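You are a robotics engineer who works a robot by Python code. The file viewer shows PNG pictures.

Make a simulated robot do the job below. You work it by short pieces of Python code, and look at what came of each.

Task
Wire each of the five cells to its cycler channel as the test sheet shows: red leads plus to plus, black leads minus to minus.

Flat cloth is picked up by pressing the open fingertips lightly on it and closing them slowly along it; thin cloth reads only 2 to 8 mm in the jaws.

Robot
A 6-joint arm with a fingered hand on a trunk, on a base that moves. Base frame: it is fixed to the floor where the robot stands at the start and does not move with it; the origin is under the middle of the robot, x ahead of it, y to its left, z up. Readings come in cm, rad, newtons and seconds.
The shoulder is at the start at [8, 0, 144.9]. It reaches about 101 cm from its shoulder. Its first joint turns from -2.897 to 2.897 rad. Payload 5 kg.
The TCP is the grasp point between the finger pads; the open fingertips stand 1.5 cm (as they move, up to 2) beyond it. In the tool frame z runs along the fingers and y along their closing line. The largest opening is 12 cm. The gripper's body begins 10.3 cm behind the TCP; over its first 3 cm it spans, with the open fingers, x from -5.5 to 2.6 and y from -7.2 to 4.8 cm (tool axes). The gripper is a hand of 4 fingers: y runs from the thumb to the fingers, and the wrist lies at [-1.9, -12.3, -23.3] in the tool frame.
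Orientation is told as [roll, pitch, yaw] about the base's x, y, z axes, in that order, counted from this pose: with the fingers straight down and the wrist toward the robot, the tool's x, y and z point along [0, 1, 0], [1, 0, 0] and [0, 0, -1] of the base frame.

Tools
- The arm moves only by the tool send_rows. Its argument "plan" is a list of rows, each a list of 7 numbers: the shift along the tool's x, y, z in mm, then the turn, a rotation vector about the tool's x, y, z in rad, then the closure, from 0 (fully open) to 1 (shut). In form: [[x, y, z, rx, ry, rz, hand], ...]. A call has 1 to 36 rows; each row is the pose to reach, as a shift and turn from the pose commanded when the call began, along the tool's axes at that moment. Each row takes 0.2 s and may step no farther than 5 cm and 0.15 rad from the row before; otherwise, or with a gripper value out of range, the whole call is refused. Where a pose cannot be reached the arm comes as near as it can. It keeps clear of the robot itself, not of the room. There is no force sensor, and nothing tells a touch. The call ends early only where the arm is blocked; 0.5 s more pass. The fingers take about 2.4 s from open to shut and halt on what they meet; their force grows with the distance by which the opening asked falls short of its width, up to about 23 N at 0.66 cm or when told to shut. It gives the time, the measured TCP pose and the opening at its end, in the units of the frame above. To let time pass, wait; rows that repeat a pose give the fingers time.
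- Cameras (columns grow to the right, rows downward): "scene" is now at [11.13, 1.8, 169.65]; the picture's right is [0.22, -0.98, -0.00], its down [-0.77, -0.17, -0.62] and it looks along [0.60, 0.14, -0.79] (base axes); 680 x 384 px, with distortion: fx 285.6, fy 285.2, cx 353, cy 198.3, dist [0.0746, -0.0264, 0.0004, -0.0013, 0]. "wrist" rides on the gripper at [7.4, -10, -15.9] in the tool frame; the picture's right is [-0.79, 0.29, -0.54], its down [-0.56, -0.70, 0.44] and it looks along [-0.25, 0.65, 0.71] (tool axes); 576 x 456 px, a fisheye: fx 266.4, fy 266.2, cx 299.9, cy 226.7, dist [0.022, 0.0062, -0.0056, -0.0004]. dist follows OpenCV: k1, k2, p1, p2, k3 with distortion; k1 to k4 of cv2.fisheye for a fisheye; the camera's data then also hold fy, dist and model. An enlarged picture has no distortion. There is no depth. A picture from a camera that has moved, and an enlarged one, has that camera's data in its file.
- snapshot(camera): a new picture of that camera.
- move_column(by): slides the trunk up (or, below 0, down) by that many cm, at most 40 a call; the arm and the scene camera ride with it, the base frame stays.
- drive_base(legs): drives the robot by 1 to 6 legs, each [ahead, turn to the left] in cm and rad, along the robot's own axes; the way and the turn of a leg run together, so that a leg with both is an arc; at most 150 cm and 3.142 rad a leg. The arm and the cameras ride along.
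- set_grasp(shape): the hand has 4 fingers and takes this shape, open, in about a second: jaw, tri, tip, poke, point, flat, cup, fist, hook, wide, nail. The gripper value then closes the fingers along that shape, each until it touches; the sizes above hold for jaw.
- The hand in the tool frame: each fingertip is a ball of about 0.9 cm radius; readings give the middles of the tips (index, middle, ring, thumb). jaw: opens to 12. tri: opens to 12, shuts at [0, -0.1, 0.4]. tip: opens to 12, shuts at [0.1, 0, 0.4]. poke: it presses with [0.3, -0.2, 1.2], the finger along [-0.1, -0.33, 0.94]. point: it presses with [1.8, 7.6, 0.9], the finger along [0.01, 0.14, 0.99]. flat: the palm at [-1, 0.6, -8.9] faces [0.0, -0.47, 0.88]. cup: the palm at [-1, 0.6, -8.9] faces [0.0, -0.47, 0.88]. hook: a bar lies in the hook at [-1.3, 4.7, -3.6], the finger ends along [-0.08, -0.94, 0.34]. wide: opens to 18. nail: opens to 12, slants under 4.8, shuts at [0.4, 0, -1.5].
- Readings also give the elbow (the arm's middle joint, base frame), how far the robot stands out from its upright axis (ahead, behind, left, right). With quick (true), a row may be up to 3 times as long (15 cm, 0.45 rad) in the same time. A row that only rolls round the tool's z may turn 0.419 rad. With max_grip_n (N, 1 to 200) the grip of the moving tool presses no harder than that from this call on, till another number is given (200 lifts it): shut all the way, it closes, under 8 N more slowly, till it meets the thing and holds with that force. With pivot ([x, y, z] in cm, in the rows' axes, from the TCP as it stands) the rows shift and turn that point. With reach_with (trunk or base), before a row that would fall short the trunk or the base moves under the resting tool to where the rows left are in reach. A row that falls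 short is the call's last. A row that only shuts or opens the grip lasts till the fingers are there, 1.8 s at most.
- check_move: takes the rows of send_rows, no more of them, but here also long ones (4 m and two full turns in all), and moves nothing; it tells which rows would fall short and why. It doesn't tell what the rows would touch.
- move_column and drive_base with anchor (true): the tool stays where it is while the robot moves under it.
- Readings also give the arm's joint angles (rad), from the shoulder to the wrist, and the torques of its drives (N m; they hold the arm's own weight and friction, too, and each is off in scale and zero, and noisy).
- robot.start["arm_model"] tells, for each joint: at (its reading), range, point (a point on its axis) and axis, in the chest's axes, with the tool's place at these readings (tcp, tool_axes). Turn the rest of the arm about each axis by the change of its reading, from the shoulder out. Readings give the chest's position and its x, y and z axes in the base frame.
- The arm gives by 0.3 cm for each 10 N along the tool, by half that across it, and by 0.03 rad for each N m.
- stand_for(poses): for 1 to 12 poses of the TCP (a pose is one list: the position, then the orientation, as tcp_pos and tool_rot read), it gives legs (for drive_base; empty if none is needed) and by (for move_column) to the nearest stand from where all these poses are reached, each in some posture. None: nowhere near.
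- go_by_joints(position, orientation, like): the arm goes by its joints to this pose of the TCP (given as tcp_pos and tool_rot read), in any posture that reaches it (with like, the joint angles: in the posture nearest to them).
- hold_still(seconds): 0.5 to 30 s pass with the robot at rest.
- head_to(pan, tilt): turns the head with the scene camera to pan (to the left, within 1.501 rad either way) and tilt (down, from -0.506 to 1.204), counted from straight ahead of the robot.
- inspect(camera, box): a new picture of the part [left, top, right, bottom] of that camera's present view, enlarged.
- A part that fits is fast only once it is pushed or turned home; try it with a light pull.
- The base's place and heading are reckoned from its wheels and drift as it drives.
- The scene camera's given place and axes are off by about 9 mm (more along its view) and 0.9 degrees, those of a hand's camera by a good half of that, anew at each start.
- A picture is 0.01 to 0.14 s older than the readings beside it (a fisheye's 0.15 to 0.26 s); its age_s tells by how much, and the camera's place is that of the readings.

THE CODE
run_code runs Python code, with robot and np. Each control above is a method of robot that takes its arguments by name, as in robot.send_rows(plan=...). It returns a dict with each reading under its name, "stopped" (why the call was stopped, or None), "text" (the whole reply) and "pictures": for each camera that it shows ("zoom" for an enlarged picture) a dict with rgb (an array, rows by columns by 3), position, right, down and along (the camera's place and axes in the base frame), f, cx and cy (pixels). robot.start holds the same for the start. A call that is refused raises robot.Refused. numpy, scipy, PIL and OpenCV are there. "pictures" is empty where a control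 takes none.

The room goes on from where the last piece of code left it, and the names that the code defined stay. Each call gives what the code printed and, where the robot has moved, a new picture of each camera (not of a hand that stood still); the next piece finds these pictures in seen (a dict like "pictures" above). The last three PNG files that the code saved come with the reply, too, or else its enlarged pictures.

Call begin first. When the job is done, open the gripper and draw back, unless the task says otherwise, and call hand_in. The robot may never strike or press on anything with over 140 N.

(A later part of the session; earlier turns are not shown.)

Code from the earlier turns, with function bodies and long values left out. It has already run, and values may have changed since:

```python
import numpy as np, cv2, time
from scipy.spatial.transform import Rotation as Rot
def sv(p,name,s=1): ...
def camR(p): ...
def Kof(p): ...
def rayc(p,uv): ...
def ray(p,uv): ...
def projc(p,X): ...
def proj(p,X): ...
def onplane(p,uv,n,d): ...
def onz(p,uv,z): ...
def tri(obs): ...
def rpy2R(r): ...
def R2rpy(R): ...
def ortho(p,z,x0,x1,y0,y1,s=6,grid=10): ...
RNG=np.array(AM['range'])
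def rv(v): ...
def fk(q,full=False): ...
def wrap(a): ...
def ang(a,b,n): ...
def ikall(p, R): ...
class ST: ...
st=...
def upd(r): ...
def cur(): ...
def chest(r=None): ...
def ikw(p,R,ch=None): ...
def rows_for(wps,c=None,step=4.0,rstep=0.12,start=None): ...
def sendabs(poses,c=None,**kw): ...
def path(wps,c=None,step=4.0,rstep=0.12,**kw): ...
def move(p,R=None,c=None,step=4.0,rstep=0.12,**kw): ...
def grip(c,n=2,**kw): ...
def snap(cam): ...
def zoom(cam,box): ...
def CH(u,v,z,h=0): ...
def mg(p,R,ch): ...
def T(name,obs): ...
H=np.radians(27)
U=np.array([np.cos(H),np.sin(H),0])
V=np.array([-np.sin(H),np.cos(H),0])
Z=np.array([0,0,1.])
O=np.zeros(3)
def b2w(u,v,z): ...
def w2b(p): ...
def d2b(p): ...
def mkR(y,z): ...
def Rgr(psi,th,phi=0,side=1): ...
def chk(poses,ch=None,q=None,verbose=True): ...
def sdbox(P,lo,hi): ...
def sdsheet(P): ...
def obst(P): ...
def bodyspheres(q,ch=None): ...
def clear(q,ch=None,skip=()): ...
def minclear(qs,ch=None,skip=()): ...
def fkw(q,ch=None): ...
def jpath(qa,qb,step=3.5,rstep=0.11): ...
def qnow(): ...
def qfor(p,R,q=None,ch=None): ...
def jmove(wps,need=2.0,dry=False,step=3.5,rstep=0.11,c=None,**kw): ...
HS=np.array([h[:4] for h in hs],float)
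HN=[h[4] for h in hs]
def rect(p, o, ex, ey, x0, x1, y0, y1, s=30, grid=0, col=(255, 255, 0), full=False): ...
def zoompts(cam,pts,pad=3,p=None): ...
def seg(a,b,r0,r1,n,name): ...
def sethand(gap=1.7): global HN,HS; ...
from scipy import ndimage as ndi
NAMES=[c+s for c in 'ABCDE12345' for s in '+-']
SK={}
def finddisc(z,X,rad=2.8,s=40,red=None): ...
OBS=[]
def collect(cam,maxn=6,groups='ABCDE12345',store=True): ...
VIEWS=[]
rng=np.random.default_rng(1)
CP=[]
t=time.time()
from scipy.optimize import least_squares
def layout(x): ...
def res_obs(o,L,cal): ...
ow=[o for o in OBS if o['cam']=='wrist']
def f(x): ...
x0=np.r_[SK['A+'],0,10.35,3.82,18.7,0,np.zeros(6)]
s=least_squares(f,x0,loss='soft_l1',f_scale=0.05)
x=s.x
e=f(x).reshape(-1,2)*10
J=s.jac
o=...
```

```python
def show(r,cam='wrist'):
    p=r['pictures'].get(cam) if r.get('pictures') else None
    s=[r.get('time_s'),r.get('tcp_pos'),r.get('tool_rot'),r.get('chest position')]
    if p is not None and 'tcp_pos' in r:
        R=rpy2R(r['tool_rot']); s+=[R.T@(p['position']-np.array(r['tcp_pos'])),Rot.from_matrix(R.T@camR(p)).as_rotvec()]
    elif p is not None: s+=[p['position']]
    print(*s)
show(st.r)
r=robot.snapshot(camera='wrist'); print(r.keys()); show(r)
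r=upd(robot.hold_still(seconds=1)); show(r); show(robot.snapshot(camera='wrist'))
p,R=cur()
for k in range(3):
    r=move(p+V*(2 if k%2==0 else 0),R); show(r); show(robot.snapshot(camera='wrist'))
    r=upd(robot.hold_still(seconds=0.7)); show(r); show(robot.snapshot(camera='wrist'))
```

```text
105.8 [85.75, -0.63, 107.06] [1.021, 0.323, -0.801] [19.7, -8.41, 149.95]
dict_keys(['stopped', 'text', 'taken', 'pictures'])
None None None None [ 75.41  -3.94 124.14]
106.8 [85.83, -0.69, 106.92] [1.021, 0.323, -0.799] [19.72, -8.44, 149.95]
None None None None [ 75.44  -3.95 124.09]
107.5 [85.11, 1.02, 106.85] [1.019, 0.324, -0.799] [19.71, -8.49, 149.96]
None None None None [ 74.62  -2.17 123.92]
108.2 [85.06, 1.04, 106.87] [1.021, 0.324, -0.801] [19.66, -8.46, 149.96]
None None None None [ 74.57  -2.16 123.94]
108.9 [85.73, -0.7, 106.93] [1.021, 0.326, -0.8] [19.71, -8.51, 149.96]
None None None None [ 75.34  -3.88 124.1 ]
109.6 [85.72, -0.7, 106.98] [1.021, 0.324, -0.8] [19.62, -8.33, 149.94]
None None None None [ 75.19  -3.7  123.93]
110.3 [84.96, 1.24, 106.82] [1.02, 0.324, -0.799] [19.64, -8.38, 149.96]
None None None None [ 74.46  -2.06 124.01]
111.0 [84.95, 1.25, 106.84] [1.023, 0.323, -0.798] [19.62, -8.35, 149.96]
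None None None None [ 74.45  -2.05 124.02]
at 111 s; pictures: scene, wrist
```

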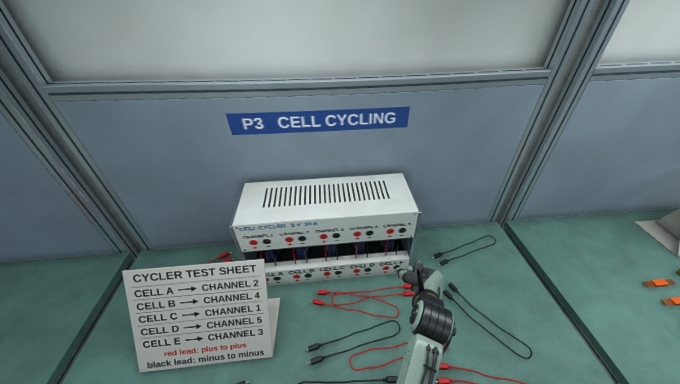

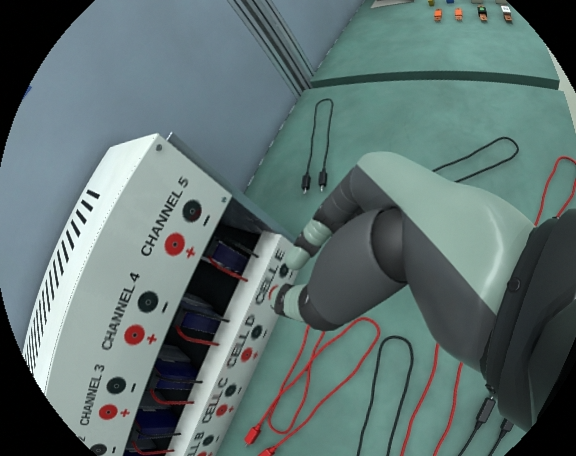

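```python
vs=sorted(set(o['view'] for o in ow))
def f2(x,w=0.1):
    L=layout(x[:8]); cal=x[8:14]; dv=x[14:].reshape(-1,6)
    e=[res_obs(o,L,cal+dv[vs.index(o['view'])]) for o in ow]
    return np.concatenate(e+[(dv*np.array([1,1,1,40,40,40])*w).ravel()])
s2=least_squares(f2,np.r_[x,np.zeros(6*len(vs))],loss='soft_l1',f_scale=0.02); x2=s2.x
print(w2b(x2[:3]),np.degrees(x2[3]),x2[4:8],'cal',x2[8:11],np.degrees(x2[11:14])); e=f2(x2)[:2*len(ow)].reshape(-1,2)*10; print('rms mm',e.std(0))
dv=x2[14:].reshape(-1,6); print(dv[:,:3].std(0)*10,np.degrees(dv[:,3:].std(0)))
for n in NAMES:
    m=np.array([o['n']==n for o in ow]); print(n,m.sum(),e[m].mean(0) if m.any() else '',end=' | ')
```

```text
[89.144  7.472 90.258] 0.5183894716308116 [10.76   4.    19.431  0.013] cal [ 0.612  0.052 -0.788] [-0.353 -0.085  0.192]
rms mm [0.024 0.036]
[0.989 0.855 0.507] [0.142 0.157 0.162]
A+ 3 [ 0.011 -0.007] | A- 4 [ 0.006 -0.026] | B+ 7 [0.001 0.049] | B- 6 [ 0.01  -0.017] | C+ 10 [ 0.    -0.031] | C- 10 [-0.004  0.015] | D+ 9 [-0.012 -0.027] | D- 9 [-0.015  0.042] | E+ 9 [0.009 0.028] | E- 9 [ 0.009 -0.033] | 1+ 2 [-0.019  0.04 ] | 1- 2 [-0.011  0.003] | 2+ 4 [0.014 0.022] | 2- 4 [-0.001 -0.018] | 3+ 6 [ 0.003 -0.033] | 3- 5 [-0.005  0.007] | 4+ 9 [ 0.006 -0.02 ] | 4- 7 [0.003 0.035] | 5+ 9 [-0.005  0.023] | 5- 9 [ 0.003 -0.028] |
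at 111 s; pictures: none, as the robot has not moved
```

```python
CAL={'wrist':x2[8:14].copy(),'scene':np.zeros(6)}
def setframe(h,Ap):
    global H,U,V,O,SK
    H=h; U=np.array([np.cos(H),np.sin(H),0]); V=np.array([-np.sin(H),np.cos(H),0]); O=np.zeros(3); O=np.array(Ap)-b2w(*SKB['A+'])
    SK={n:b2w(*SKB[n]) for n in NAMES}
SKB={}
for n in NAMES:
    i='ABCDE12345'.index(n[0]); SKB[n]=np.array([89.0,7.0-10.76*(i%5)-(4.0 if n[1]=='-' else 0),90.26+19.43*(i>=5)])
setframe(H+x2[3],x2[:3].copy()); print(np.degrees(H),O)
def fixcam(p,cam):
    p['pos0']=np.array(p['position'],float); p['R0']=camR(p); c=CAL[cam]; setpose(p,p['pos0']+p['R0']@c[:3],p['R0']@rv(c[3:])); p['cam']=cam; p['r']=st.r; return p
def setpose(p,pos,R):
    p['position']=np.array(pos); p['right'],p['down'],p['along']=R.T.copy(); return p
def snap(cam): return fixcam(robot.snapshot(camera=cam)['pictures'][cam],cam)
def zoom(cam,box): return fixcam(robot.inspect(camera=cam,box=[int(round(b)) for b in box])['pictures']['zoom'],cam)
jmove([(b2w(72,-52,108),Rgr(20,40,40))],need=4)
CAL['scene']=np.zeros(6)
upd(robot.head_to(pan=0,tilt=0.85)); p=snap('scene'); z=zoompts('scene',[SK['2+']+V*5+Z*5,SK['C-']-V*5-Z*5],p=p)
for n in('2+','3+','B+','C+'):
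    X=finddisc(z,SK[n],rad=4.5,red=True); print(n,None if X is None else d2b(X-SK[n]))
sv(p,'a.png',2)
```

```text
27.51838947163081 [ 0.339 -0.2   -0.002]
2+ [-0.    -0.174 -1.994]
3+ [-0.    -0.329 -2.003]
B+ [-0.    -0.142 -2.454]
C+ [ 0.    -0.321 -2.469]
at 114 s; pictures: scene, wrist, a.png
```

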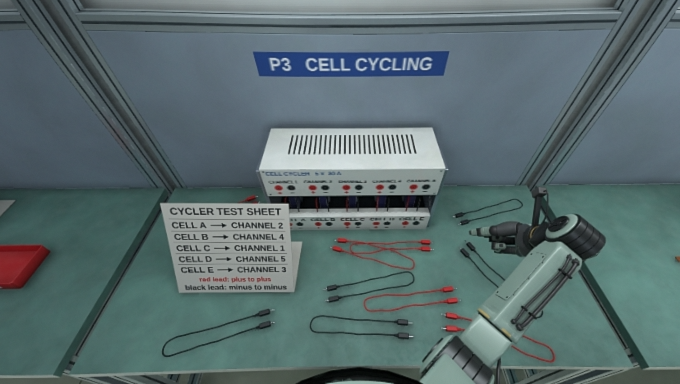

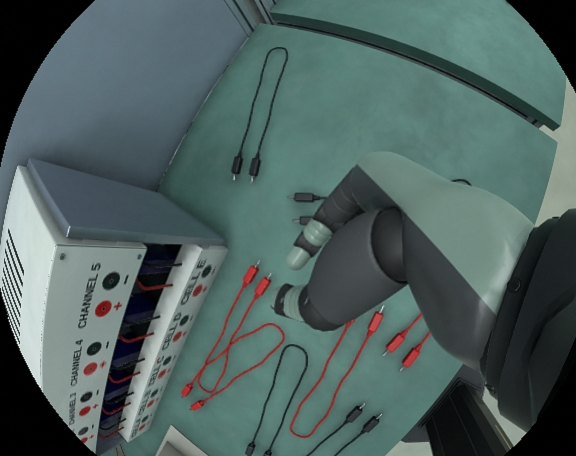

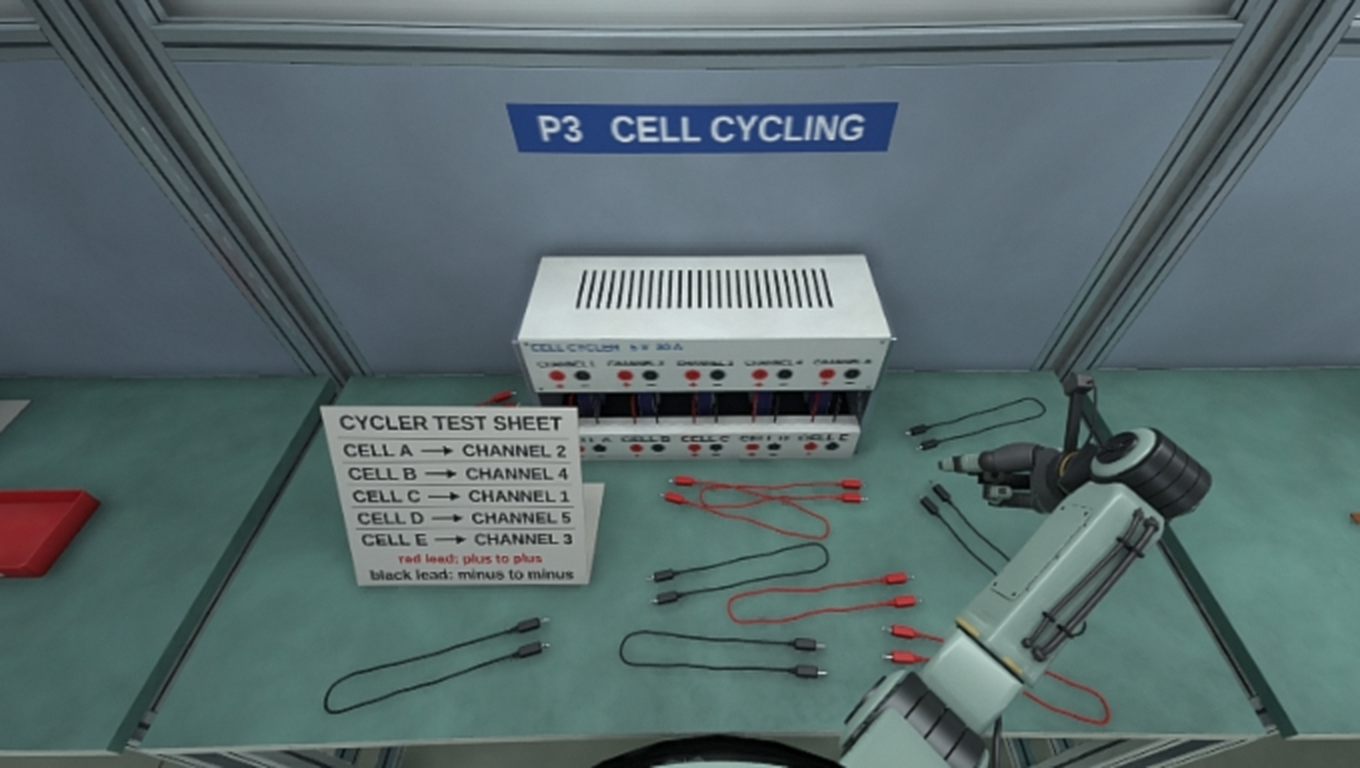

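```python
CAL['scene']=np.array([0,0,0,np.radians(0.75),0,0])
for pan,tilt in [(0,0.85),(0.5,0.6),(-0.5,0.6),(0.45,1.1),(-0.45,1.1),(0,0.45)]:
    upd(robot.head_to(pan=pan,tilt=tilt)); o=collect('scene',groups='135BE'); print(len(o),end=' ')
osn=[o for o in OBS if o['cam']=='scene']
def f3(c): return np.concatenate([res_obs(o,SK,c) for o in osn]+[c[:3]*0.1])
s3=least_squares(f3,CAL['scene'],loss='soft_l1',f_scale=0.1); c=s3.x; print(c[:3],np.degrees(c[3:])); e=f3(c)[:-3].reshape(-1,2)*10; print(e.std(0))
for v in sorted(set(o['view'] for o in osn)):
    m=np.array([o['view']==v for o in osn]); print(v,e[m].mean(0),e[m].std(0))
CAL['scene']=c.copy()
upd(robot.head_to(pan=0,tilt=0.9)); S4=snap('scene'); sv(S4,'a.png')
```

```text
10 10 10 10 10 9 [-0.248 -0.776 -0.318] [ 0.378 -0.082 -0.095]
[0.565 0.276]
16 [ 0.02  -0.027] [0.451 0.153]
17 [ 0.47  -0.189] [0.457 0.098]
18 [-0.478  0.1  ] [0.388 0.346]
19 [ 0.514 -0.06 ] [0.45  0.109]
20 [-0.313  0.288] [0.372 0.331]
21 [-0.117 -0.093] [0.422 0.196]
at 124 s; pictures: scene, wrist, a.png
```

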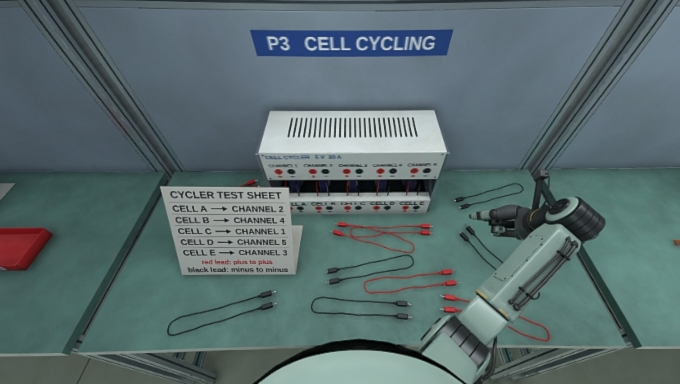

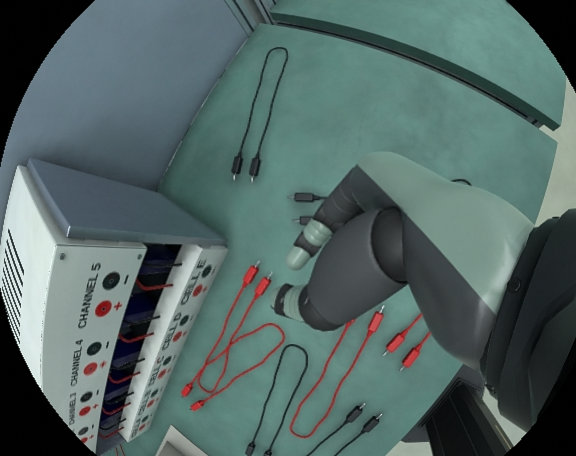

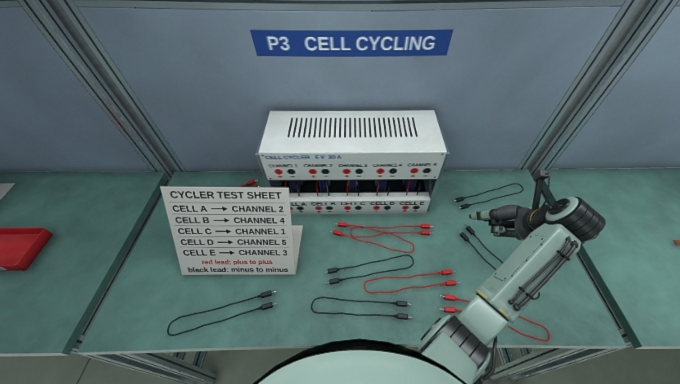

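```python
def pnp(obs,p,w=0.1):
    def f(c): return np.concatenate([res_obs(o,SK,CAL[o['cam']]+c) for o in obs]+[c*np.array([1,1,1,40,40,40])*w])
    s=least_squares(f,np.zeros(6),loss='soft_l1',f_scale=0.02); c=CAL[obs[0]['cam']]+s.x
    e=f(s.x)[:-6]*10
    return obs[0]['pos']+obs[0]['R']@c[:3],obs[0]['R']@rv(c[3:]),s.x,e
ob=collect('wrist',maxn=4,store=False); pw,Rw,c,e=pnp(ob,None,0.03); print(len(ob),c,e.std())
zw=setpose(zoom('wrist',[230,250,290,310]),pw,Rw); zs=zoom('scene',[405,215,445,243]); zw2=setpose(zoom('wrist',[215,140,275,200]),pw,Rw)
sv(zw,'a.png',1.5); sv(zs,'b.png',1.5); sv(zw2,'c.png',1.5)
```

```text
7 [ 0.029  0.139  0.065 -0.001 -0.003  0.   ] 0.04495666899158409
at 124 s; pictures: a.png, b.png, c.png
```

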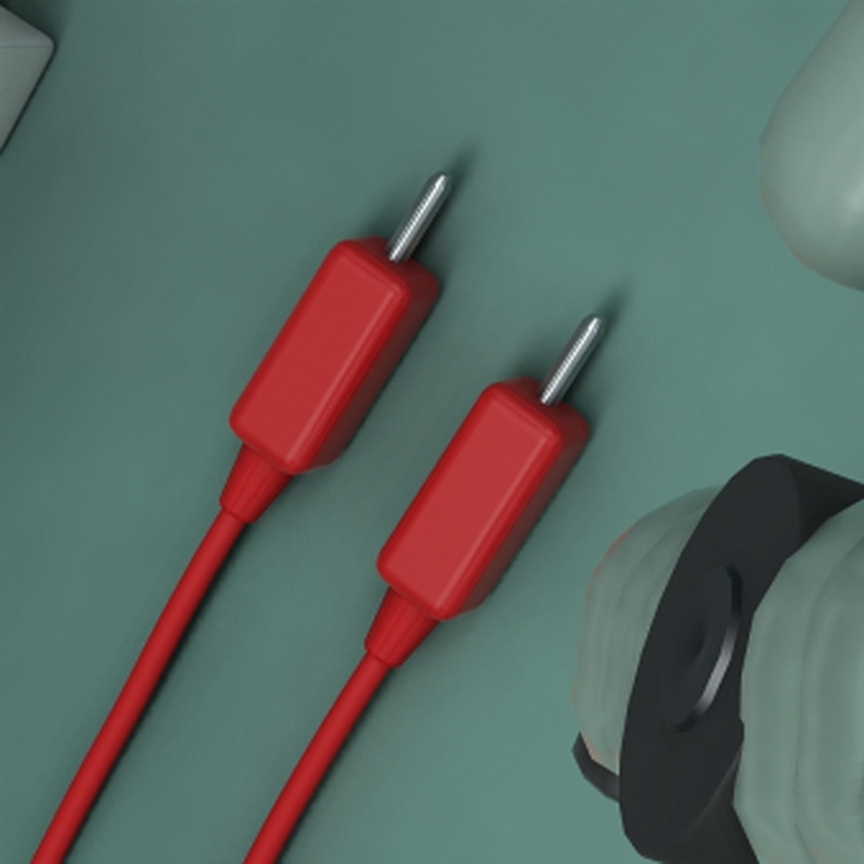

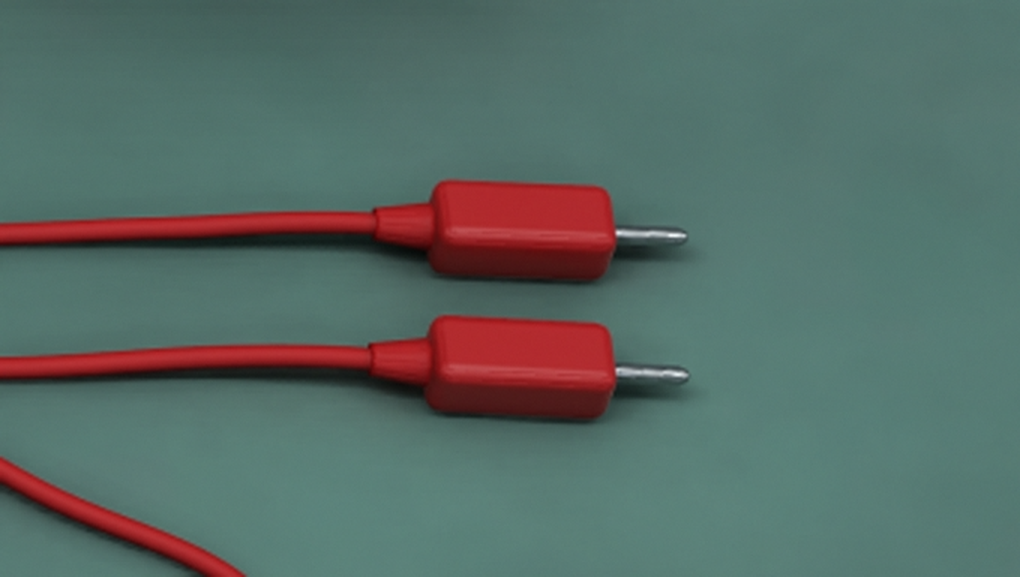

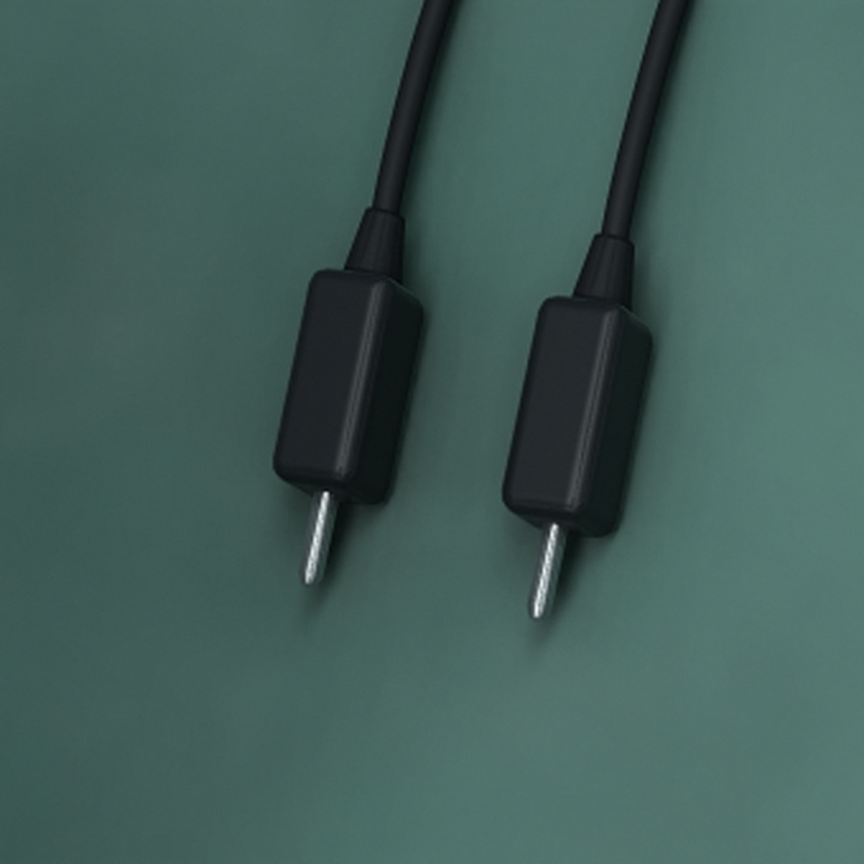

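```python
src='''
from scipy.optimize import least_squares
from scipy import ndimage as ndi
if 'PD' not in globals(): PD=np.array([3.4,1.6,1.6,0.2,1.6,0.2,1.2,0.45,0.32])  # L,W,H,fillet,pin len,pin r,relief len,r0,r1
_E=[(i,j) for i in range(8) for j in range(i+1,8) if bin(i^j).count('1')==1]
_C=np.array([[1 if i&1 else -1,1 if i&2 else -1,1 if i&4 else -1] for i in range(8)],float)
def lseg(o,d,A,B):
    # distance of lines (o,d[n]) to segments A[m],B[m]; also the parameter
    a=(A-o)[None];e=(B-A)[None];dd=d[:,None]
    a=a-dd*(a*dd).sum(2,keepdims=True); e=e-dd*(e*dd).sum(2,keepdims=True)
    t=np.clip(-(a*e).sum(2)/np.maximum((e*e).sum(2),1e-12),0,1)
    return np.linalg.norm(a+e*t[...,None],axis=2),t
def pdist(o,d,c,R,D=None):
    D=PD if D is None else D; o=(o-c)@R; d=d@R; h=D[:3]/2-D[3]; C=_C*h
    db=lseg(o,d,C[[i for i,j in _E]],C[[j for i,j in _E]])[0].min(1)
    with np.errstate(all='ignore'):
        t1=(-h-o)/d;t2=(h-o)/d; hit=np.minimum(t1,t2).max(1)<np.maximum(t1,t2).min(1)
    db=np.where(hit,-db,db)-D[3]
    dp=lseg(o,d,np.array([[D[0]/2,0,0]]),np.array([[D[0]/2+D[4]-D[5],0,0]]))[0][:,0]-D[5]
    dr,t=lseg(o,d,np.array([[-D[0]/2,0,0]]),np.array([[-D[0]/2-D[6],0,0]])); dr=dr[:,0]-(D[7]+(D[8]-D[7])*t[:,0])
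    return np.c_[db,dp,dr],t[:,0]
_S=np.array([[np.cos(a)*np.cos(b),np.sin(a)*np.cos(b),np.sin(b)] for a in np.linspace(0,2*np.pi,24,endpoint=False) for b in np.linspace(-1.5,1.5,13)])
def outline(p,c,R,D=None,step=0.08):
    D=PD if D is None else D; out=[]; an=np.linspace(0,2*np.pi,32); ci=np.c_[0*an,np.cos(an),np.sin(an)]
    parts=[((_C*(D[:3]/2-D[3]))[:,None]+_S[None]*D[3]).reshape(-1,3),np.vstack([ci*D[5]+[D[0]/2,0,0],_S*D[5]+[D[0]/2+D[4]-D[5],0,0]]),np.vstack([ci*D[7]-[D[0]/2,0,0],ci*D[8]-[D[0]/2+D[6],0,0]])]
    dist=np.linalg.norm(c-p['position']); pc=np.linalg.norm(proj(p,c+np.array(p['down'])*0.1)-proj(p,c))*10; pc=max(pc,np.linalg.norm(proj(p,c+np.array(p['right'])*0.1)-proj(p,c))*10)
    for k,P in enumerate(parts):
        uv=proj(p,P@R.T+c); hl=cv2.convexHull(uv.astype(np.float32))[:,0].astype(float); hl=np.vstack([hl,hl[:1]])
        s=np.r_[0,np.cumsum(np.linalg.norm(np.diff(hl,axis=0),axis=1))]; ss=np.arange(0,s[-1],step*pc)
        g=lambda t:np.c_[np.interp(t%s[-1],s,hl[:,0]),np.interp(t%s[-1],s,hl[:,1])]
        pt=g(ss); tg=g(ss+1.5)-g(ss-1.5); n=np.c_[tg[:,1],-tg[:,0]]; n/=np.linalg.norm(n,axis=1)[:,None]
        n*=np.sign(((pt-uv.mean(0))*n).sum(1))[:,None]
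        dd,t=pdist(p['position'],ray(p,pt),c,R,D); ok=np.delete(dd,k,1).min(1)>0.07
        if k==2: ok&=(t<0.92)
        out+=[(k,pt[ok],n[ok])]
    return out,pc
def edges(p,c,R,D=None,rng=0.3,occ=None,parts=(0,2),thr=10):
    if 'G' not in p:
        im=np.asarray(p['rgb']).astype(np.float32); p['G']=ndi.gaussian_filter(im[...,1],1.0); p['Rr']=ndi.gaussian_filter(im[...,0],1.0)
    ol,pc=outline(p,c,R,D); res=[]; ts=np.arange(-rng*pc-3,rng*pc+3.01,0.5); hh,ww=p['G'].shape; k0=max(2,int(round(0.025*pc/0.5)))
    for k,pt,n in ol:
        if k not in parts or len(pt)==0: continue
        ok=(pt[:,0]>6)&(pt[:,1]>6)&(pt[:,0]<ww-7)&(pt[:,1]<hh-7)
        if occ is not None and len(occ):
            d=ray(p,pt); v=occ[:,:3]-p['position']; al=d@v.T; ds=np.sqrt(np.maximum((v*v).sum(1)[None]-al**2,0))
            ok&=~((ds<occ[:,3][None]+0.12)&(al<(d@(c-p['position']))[:,None]+0.3)).any(1)
        pt,n=pt[ok],n[ok]
        if len(pt)==0: continue
        Q=pt[:,None]+n[:,None]*ts[None,:,None]; pr=ndi.map_coordinates(p['G'],[Q[...,1],Q[...,0]],order=1,mode='nearest')
        g=np.zeros_like(pr); g[:,k0:-k0]=pr[:,2*k0:]-pr[:,:-2*k0]
        if k==1:
            p2=ndi.map_coordinates(p['Rr'],[Q[...,1],Q[...,0]],order=1,mode='nearest'); g2=np.zeros_like(pr); g2[:,k0:-k0]=p2[:,2*k0:]-p2[:,:-2*k0]; g=np.hypot(g,g2)/1.4
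        else:
            ins=np.zeros_like(pr); ins[:,2*k0:]=pr[:,:-2*k0]; g=g*np.clip((105-ins)/45,0,1)
        sc=g*np.exp(-0.5*(ts/(rng*pc*0.8+1))**2)[None]; i=np.clip(sc.argmax(1),2,len(ts)-3); ar=np.arange(len(i))
        for _ in range(3): i=np.clip(i+np.where(g[ar,i+1]>g[ar,i],1,np.where(g[ar,i-1]>g[ar,i],-1,0)),2,len(ts)-3)
        a,b,cc=g[ar,i-1],g[ar,i],g[ar,i+1]; off=np.clip(0.5*(a-cc)/np.minimum(a-2*b+cc,-1e-6),-1,1); ok=b>thr
        e=pt+n*(ts[i]+off*0.5)[:,None]
        res+=[(k,x,y,min(1,bb/25)) for (x,y),bb in zip(e[ok],b[ok])]
    return np.array(res).reshape(-1,4)
def fitplug(pics,x0,pose,prior=None,occ=None,rngs=(0.45,0.3,0.18,0.1,0.06),dims=None,parts=(0,2),fs=0.012):
    x=np.array(x0,float); dims=dims or (lambda x:PD)
    for rg in rngs:
        c,R=pose(x); E=[edges(p,c,R,dims(x),rg,occ,parts if rg<0.15 else (0,2)) for p in pics]; Dd=[ray(p,e[:,1:3]) if len(e) else None for p,e in zip(pics,E)]
        def f(x,pri=True):
            c,R=pose(x); o=[pdist(p['position'],d,c,R,dims(x))[0][np.arange(len(e)),e[:,0].astype(int)]*e[:,3]*p.get('wt',1) for p,e,d in zip(pics,E,Dd) if len(e)]
            return np.concatenate(o+([prior(x)] if prior and pri else [])+[np.zeros(1)])
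        s=least_squares(f,x,loss='cauchy',f_scale=max(fs,rg*0.15),max_nfev=25); x=s.x
    r=f(x,False); return x,dict(n=[len(e) for e in E],med=float(np.median(np.abs(r)))*10,inl=float((np.abs(r)<0.02).mean()),E=E,J=s.jac)
def overlay(p,c,R,D=None,E=None,s=1.0,col=(0,255,255)):
    im=np.ascontiguousarray(cv2.resize(np.asarray(p['rgb']).astype(np.uint8),None,fx=s,fy=s,interpolation=cv2.INTER_CUBIC))
    for k,pt,n in outline(p,c,R,D,0.12)[0]:
        for q in pt: cv2.circle(im,tuple(np.round(((q+0.5)*s-0.5)*16).astype(int)),12,col,-1,cv2.LINE_AA,4)
    if E is not None:
        for e in E: cv2.circle(im,tuple(np.round(((e[1:3]+0.5)*s-0.5)*16).astype(int)),8,(255,255,0),-1,cv2.LINE_AA,4)
    return im
def Rflat(psi):
    psi=np.radians(psi); a=U*np.cos(psi)+V*np.sin(psi); return np.c_[a,np.cross(Z,a),Z]
def hcat(ims,h=None):
    ims=[np.asarray(i['rgb'] if isinstance(i,dict) else i).astype(np.uint8) for i in ims]; h=h or max(i.shape[0] for i in ims)
    return np.hstack([cv2.resize(i,(int(round(i.shape[1]*h/i.shape[0])),h),interpolation=cv2.INTER_AREA if i.shape[0]>h else cv2.INTER_CUBIC) for i in ims])
'''
open('lib4.py','w').write(src); exec(src)
for tw,ts_,rw,rs in [((445,174),(688,236),(233,512),(374,224)),((599,315),(690,376),(380,660),(370,359))]:
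    A,e1=tri([(zw,np.array(tw)/1.5),(zs,np.array(ts_)/1.5)]); B,e2=tri([(zw,np.array(rw)/1.5),(zs,np.array(rs)/1.5)]); print(w2b(A),w2b(B),e1,e2,np.linalg.norm(A-B))
    a=(A-B)/np.linalg.norm(A-B); c0=w2b((A+B)/2-a*0.2); psi=np.degrees(np.arctan2(a@V,a@U))
    pose=lambda x:(b2w(*x[:3]),Rflat(x[3]*50))
    dims=lambda x:np.r_[x[4:8],PD[4:7],x[8:10]]
    x,inf=fitplug([zw,zs],np.r_[c0,psi/50,PD[:4],PD[7:9]],pose,dims=dims); print(x,inf['n'],inf['med'],inf['inl'])
    c,R=pose(x); print('tip',(A-c)@R,'rear',(B-c)@R)
sv(hcat([overlay(zw,c,R,dims(x)),overlay(zs,c,R,dims(x))]),'a.png')
```

```text
[ 82.583 -46.021  87.136] [ 82.926 -40.463  87.113] [0.011749827612503752, 0.011749827612529575] [0.037309906778301295, 0.03730990677831274] 5.568467259268562
[ 82.808 -43.056  86.928  -1.867   3.169   1.367   1.62    0.322   0.483   0.304] [115, 122] 0.03570083568634308 0.8487394957983193
tip [ 2.973 -0.051  0.208] rear [-2.596 -0.034  0.186]
[ 79.71  -45.529  87.094] [ 80.051 -39.951  87.182] [0.023633921481237535, 0.02363392148123873] [0.024839601842313857, 0.02483960184232791] 5.588912412201361
[ 79.965 -42.558  86.897  -1.884   3.184   1.38    1.644   0.342   0.479   0.291] [113, 121] 0.04708276875092737 0.8297872340425532
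tip [ 2.982 -0.036  0.198] rear [-2.606 -0.106  0.285]
at 124 s; pictures: a.png
```

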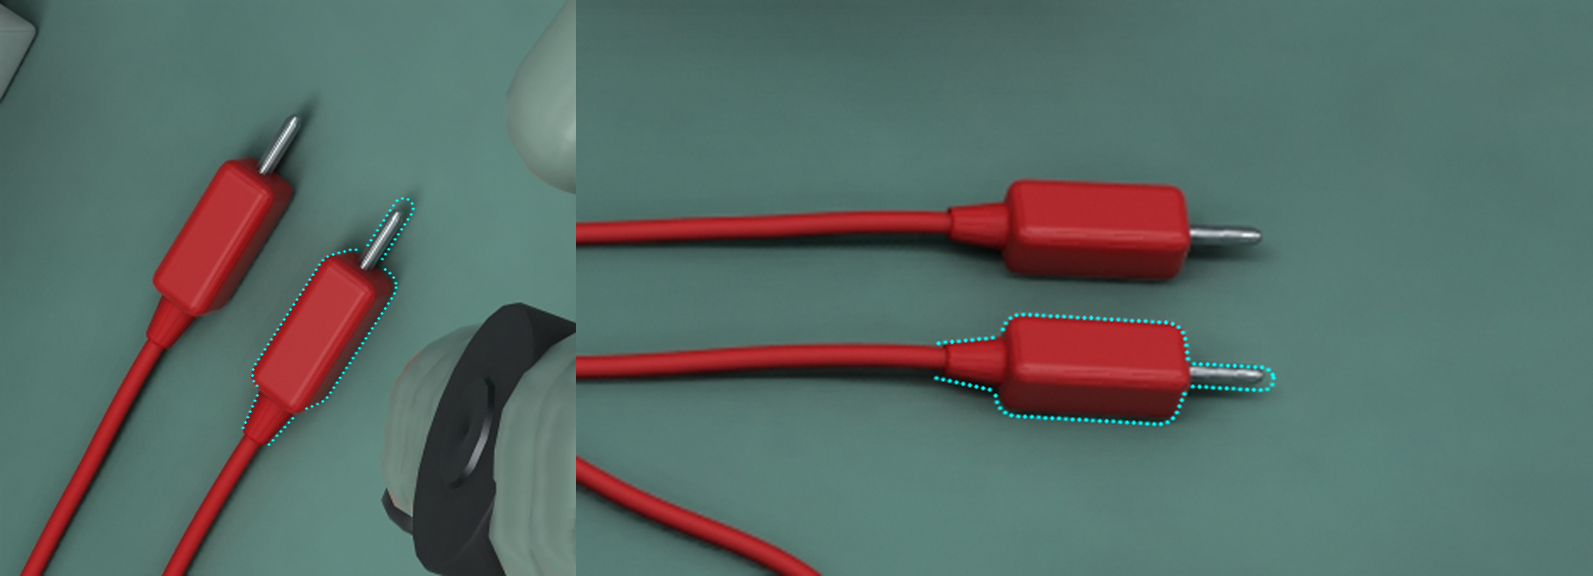

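```python
def redmap(p):
    im=np.asarray(p['rgb']).astype(np.float32); m=(im[...,1]-im[...,0])/(im[...,1]+im[...,0]+10)
    p['G']=ndi.gaussian_filter(np.clip(100+150*m,0,255),1.0); p['Rr']=ndi.gaussian_filter(im[...,0],1.0); return p
redmap(zw);redmap(zs)
PD=np.array([3.2,1.4,1.4,0.22,1.4,0.165,1.0,0.46,0.32])
for c0 in ([82.8,-43.05,87.1],[79.95,-42.55,87.1]):
    x,inf=fitplug([zw,zs],np.r_[c0,-94/50,PD[:4],PD[7:9]],pose,dims=dims,rngs=(0.3,0.18,0.1,0.06)); print(x,inf['n'],inf['med'],inf['inl'])
c,R=pose(x)
sv(hcat([overlay(zw,c,R,dims(x),s=1.5),overlay(zs,c,R,dims(x),s=1.5)[:,300:800]]),'a.png')
def topmap(u0=42,u1=112,v0=-85,v1=50,s=9,z=86.8,tiles=None,grid=10):
    p=snap('scene'); ims=[]; out=None
    nv=int(np.ceil((v1-v0)/48)); nu=int(np.ceil((u1-u0)/38))
    out=rect(p,b2w(0,0,z),-V,-U,-v1,-v0,-u1,-u0,s)
    for i in range(nu):
        for j in range(nv):
            ua,ub=u0+(u1-u0)*i/nu,u0+(u1-u0)*(i+1)/nu; va,vb=v0+(v1-v0)*j/nv,v0+(v1-v0)*(j+1)/nv
            try: zz=zoompts('scene',[b2w(u,v,z) for u in(ua,ub) for v in(va,vb)],p=p)
            except Exception as e: continue
            im=rect(zz,b2w(0,0,z),-V,-U,-v1,-v0,-u1,-u0,s); m=ndi.binary_erosion(im.sum(2)>0,iterations=2,border_value=1); out[m]=im[m]
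    out=np.ascontiguousarray(np.clip(out*1.25,0,255).astype(np.uint8))
    for u in np.arange(np.ceil(u0/grid)*grid,u1,grid):
        cv2.putText(out,'%d'%u,(0,int((u1-u)*s)+4),0,0.42,(255,255,0),1)
        for v in np.arange(np.ceil(v0/grid)*grid,v1,grid): cv2.drawMarker(out,(int((v1-v)*s),int((u1-u)*s)),(255,255,0),0,5,1)
    for v in np.arange(np.ceil(v0/grid)*grid,v1,grid): cv2.putText(out,'%d'%v,(int((v1-v)*s)-10,12),0,0.42,(255,255,0),1)
    return out
sv(topmap(),'b.png')
```

```text
[ 82.806 -43.058  87.019  -1.865   3.167   1.362   1.448   0.32    0.442   0.297] [111, 117] 0.04104342690371965 0.9781659388646288
[ 79.966 -42.557  86.989  -1.879   3.169   1.359   1.485   0.336   0.444   0.291] [111, 118] 0.034925174234912704 0.9260869565217391
at 124 s; pictures: a.png, b.png
```

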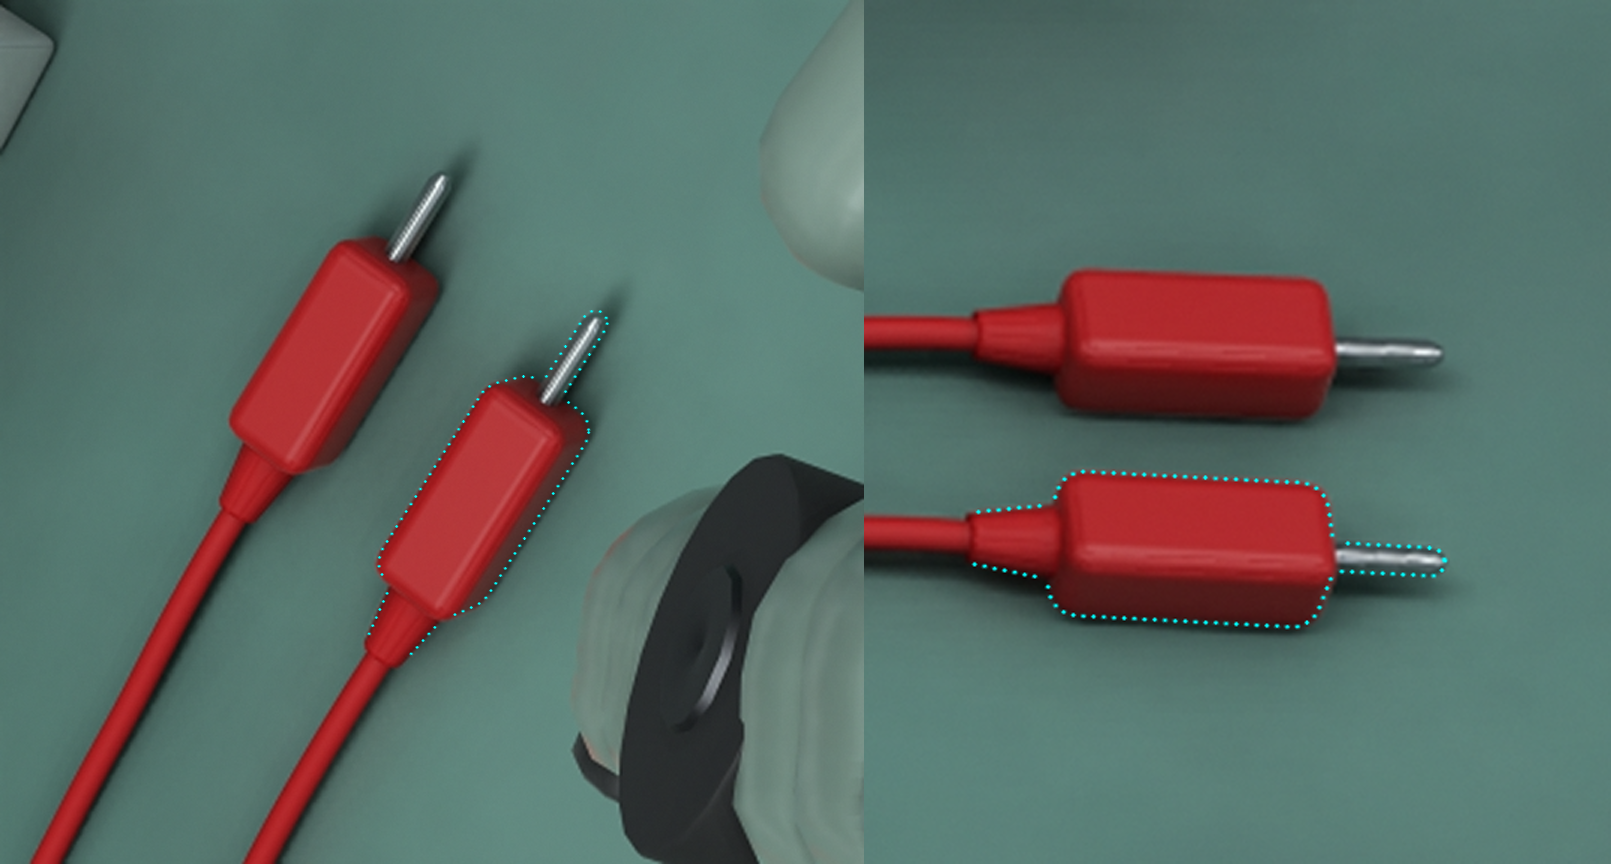

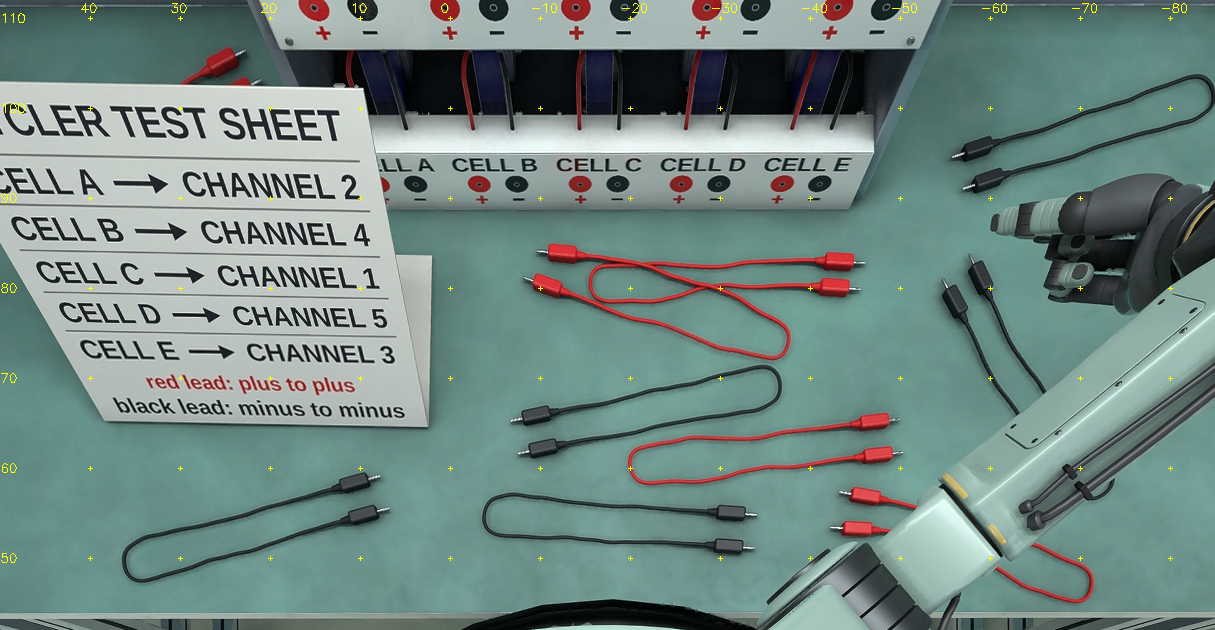

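```python
BZ=86.3; PD=np.array([3.18,1.38,1.38,0.29,1.4,0.165,1.0,0.445,0.295])
w=snap('wrist'); p,R=cur(); CAMP=R.T@(w['position']-p); CAMR=R.T@camR(w); 
Rs=[];Ps=[]
for o in ow:
    r=VIEWS[o['view']]['r']; R=rpy2R(r['tool_rot']); c=CAL['wrist']; Ps.append(R.T@(o['pos']+o['R']@c[:3]-np.array(r['tcp_pos']))); Rs.append(R.T@o['R']@rv(c[3:]))
CAMP=np.mean(Ps,0); CAMR=Rot.from_matrix(Rs).mean().as_matrix(); print(CAMP,np.std(Ps,0))
WC={k:w[k] for k in('f','fy','cx','cy','dist','model')}
def vcam(p,R): return setpose(dict(WC),p+R@CAMP,R@CAMR)
def hidden(cpos,X,S,pad=0.0):
    X=np.array(X).reshape(-1,3); d=X-cpos; L=np.linalg.norm(d,axis=1); d=d/L[:,None]; v=S[:,:3]-cpos; al=d@v.T
    ds=np.sqrt(np.maximum((v*v).sum(1)[None]-al**2,0)); return ((ds<S[:,3][None]+pad)&(al>0)&(al<L[:,None])).any(1)
def handS(p,R,nocam=True):
    m=np.array([n!='cam' or not nocam for n in HN]); return np.c_[HS[m,:3]@R.T+p,HS[m,3]]
def sees(p,R,X,amax=0.85):
    c=vcam(p,R); X=np.array(X).reshape(-1,3); xc=(X-c['position'])@camR(c); a=np.arccos(xc[:,2]/np.linalg.norm(xc,axis=1)); uv=proj(c,X)
    return (a<amax)&(uv[:,1]>10)&(uv[:,1]<446)&~hidden(c['position'],X,handS(p,R),0.3)
def losfree(a,X):
    return all(min(d.min() for d in obst(w2b(np.linspace(a,x,60)[:-2])).values())>0 for x in X)
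CY=([89.0,-45.7,80],[111,12.0,118.3]); SH=dict(u0=64.3,z0=86.5,u1=80.6,z1=111.3,v0=2.0,v1=38.5); STRUT=([70,8,80],[83.5,33,104])
tg=[b2w(*a) for a in[(104,24,87),(92,45,87),(85,10,87),(88,25,87)]]
best=[]
for k in range(4000):
    p=b2w(rng.uniform(85,104),rng.uniform(0,35),rng.uniform(118,138)); R=Rgr(rng.uniform(-60,120),rng.uniform(0,80),rng.uniform(-60,90))
    q,m=qfor(p,R)
    if m<0.08: continue
    if not sees(p,R,tg).all(): continue
    cl=min(v[0] for v in clear(q).values())
    if cl>5 and losfree(vcam(p,R)['position'],tg[:2]): best.append((w2b(vcam(p,R)['position'])[0],p,R,q,cl))
best.sort(key=lambda a:-a[0])
for b in best[:6]: print(w2b(vcam(b[1],b[2])['position']),w2b(b[1]),b[3],b[4])
```

```text
[  7.06  -10.578 -16.762] [0.112 0.098 0.112]
[101.872   6.476 156.07 ] [100.48    5.395 135.104] [-0.222  1.59   0.     0.253 -0.002 -1.568  1.242] 7.5
[101.188   5.467 154.003] [ 95.583   2.455 133.947] [-0.221  1.575  0.     0.289 -0.071 -1.806  1.269] 9.1
[100.261   4.967 151.205] [102.281   3.748 130.297] [-0.276  1.213  0.     0.894 -0.225 -1.7    1.699] 9.1
[100.057   3.832 140.965] [ 87.036  15.829 129.597] [-0.149  1.262  0.     0.45   0.915 -1.871  1.435] 6.3
[ 98.918  10.567 137.497] [ 93.675  27.561 126.253] [-0.309  1.061  0.     0.779  0.82  -1.428  1.964] 5.8
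[ 97.99   16.201 142.055] [ 92.625  28.829 126.103] [-0.398  1.177  0.     0.723  0.498 -1.571  2.08 ] 8.5
at 124 s; pictures: none, as the robot has not moved
```

```python
b=best[5]; via=(b2w(80,-20,130),Rgr(20,50,30))
jmove([via,(b[1],b[2])],dry=True)
jmove([via,(b[1],b[2])],need=4)
w=snap('wrist'); W5=w
z=zoompts('wrist',[b2w(u,v,87) for u in(80,110) for v in(8,55)],p=w)
sv(z,'a.png',1.5)
sv(rect(z,b2w(0,0,86.9),-V,-U,-60,-5,-113,-70,18,5),'b.png')
```

```text
Traceback (most recent call last):
  File "code27", line 3, in <module>
    jmove([via,(b[1],b[2])],dry=True)
    ~~~~~^^^^^^^^^^^^^^^^^^^^^^^^^^^^
Exception: unreachable [ 80. -20. 130.] [ 0.157  0.55   0.     2.238  0.082 -2.06   1.625] -0.05
at 124 s; pictures: none, as the robot has not moved
```

```python
def jclear(qa,qb,need):
    n=int(max(2,np.ceil(np.abs(qb-qa).max()/0.05)))
    for k in list(range(n//2,n+1))+list(range(n//2)):
        if min(v[0] for v in clear(qa+(qb-qa)*k/n).values())<need: return False
    return True
def jplan(qb,need=3.0,tries=300):
    qa=qnow(); need=min(need,min(v[0] for v in clear(qa).values())-0.15,min(v[0] for v in clear(qb).values())-0.15)
    if jclear(qa,qb,need): return [qb]
    for k in range(tries):
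        sc=0.15+0.5*k/tries; qv=qa+(qb-qa)*rng.uniform(0.25,0.75)+rng.normal(size=7)*sc*np.array([0.5,1,0,1,1,0.7,0.7])
        qv=np.clip(qv,RNG[:,0]+0.06,RNG[:,1]-0.06); qv[2]=0
        if qv[5]*qa[5]<0.2 or qv[1]<-0.25: continue
        if min(v[0] for v in clear(qv).values())>need+1 and jclear(qa,qv,need) and jclear(qv,qb,need): return [qv,qb]
    raise Exception('no plan')
def goto(p,R,need=3.0,step=3.5,rstep=0.11,c=None):
    qb,m=qfor(p,R)
    if m<0.03: raise Exception('unreachable %s %s %.2f'%(w2b(p),qb,m))
    q=qnow(); PS=[]
    for qv in jplan(qb,need): PS+=jpath(q,qv,step,rstep)[1]; q=qv
    return sendabs(PS,c)
goto(b[1],b[2],need=4)
w=snap('wrist'); W5=w
z=zoompts('wrist',[b2w(u,v,87) for u in(80,110) for v in(8,55)],p=w)
sv(z,'a.png',1.5)
sv(rect(z,b2w(0,0,86.9),-V,-U,-60,-5,-113,-70,18,5),'b.png')
```

```text
at 133 s; pictures: scene, wrist, a.png, b.png
```

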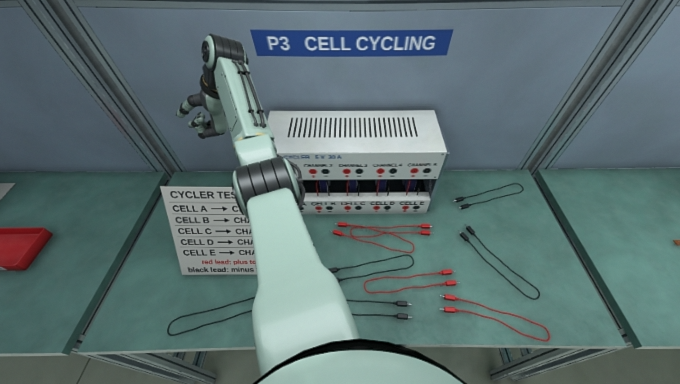

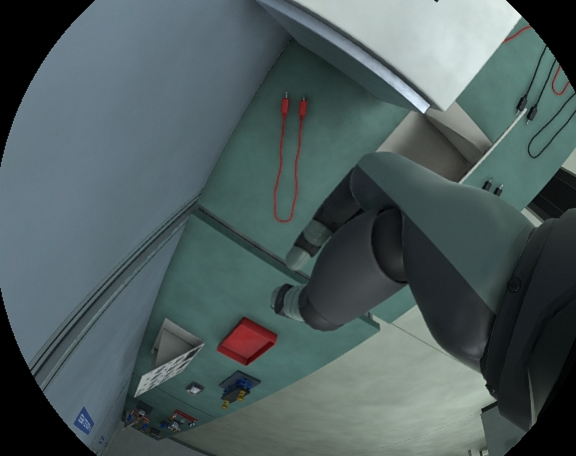

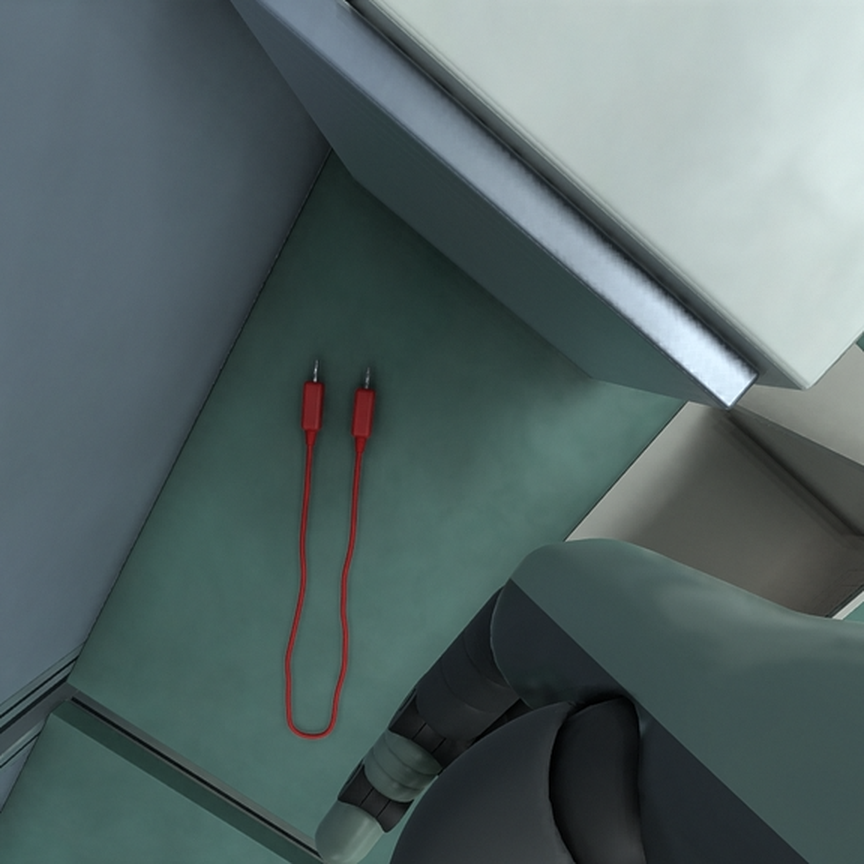

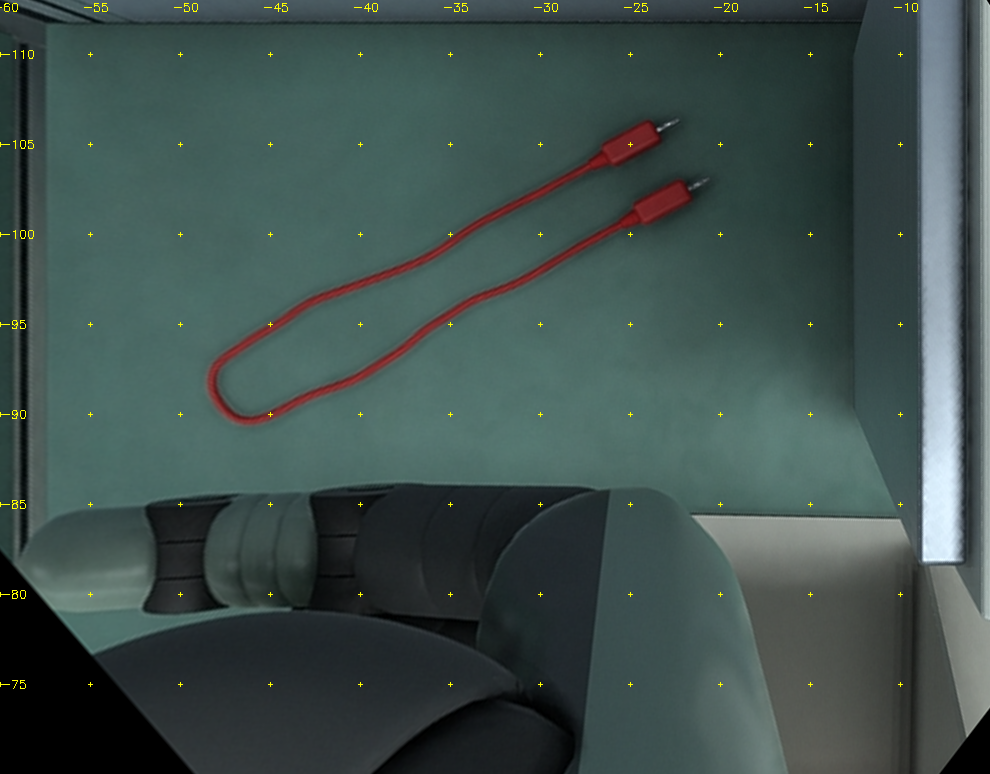

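```python
za=zoom('wrist',[380,60,540,220]); sv(za,'a.png',1.3)
goto(b2w(80,-10,100),Rgr(15,35,60),need=3.5)
w=snap('wrist'); W6=w
zb=zoom('wrist',[200,200,440,440]); sv(zb,'b.png',1.5)
```

```text
at 138 s; pictures: scene, wrist, a.png, b.png
```

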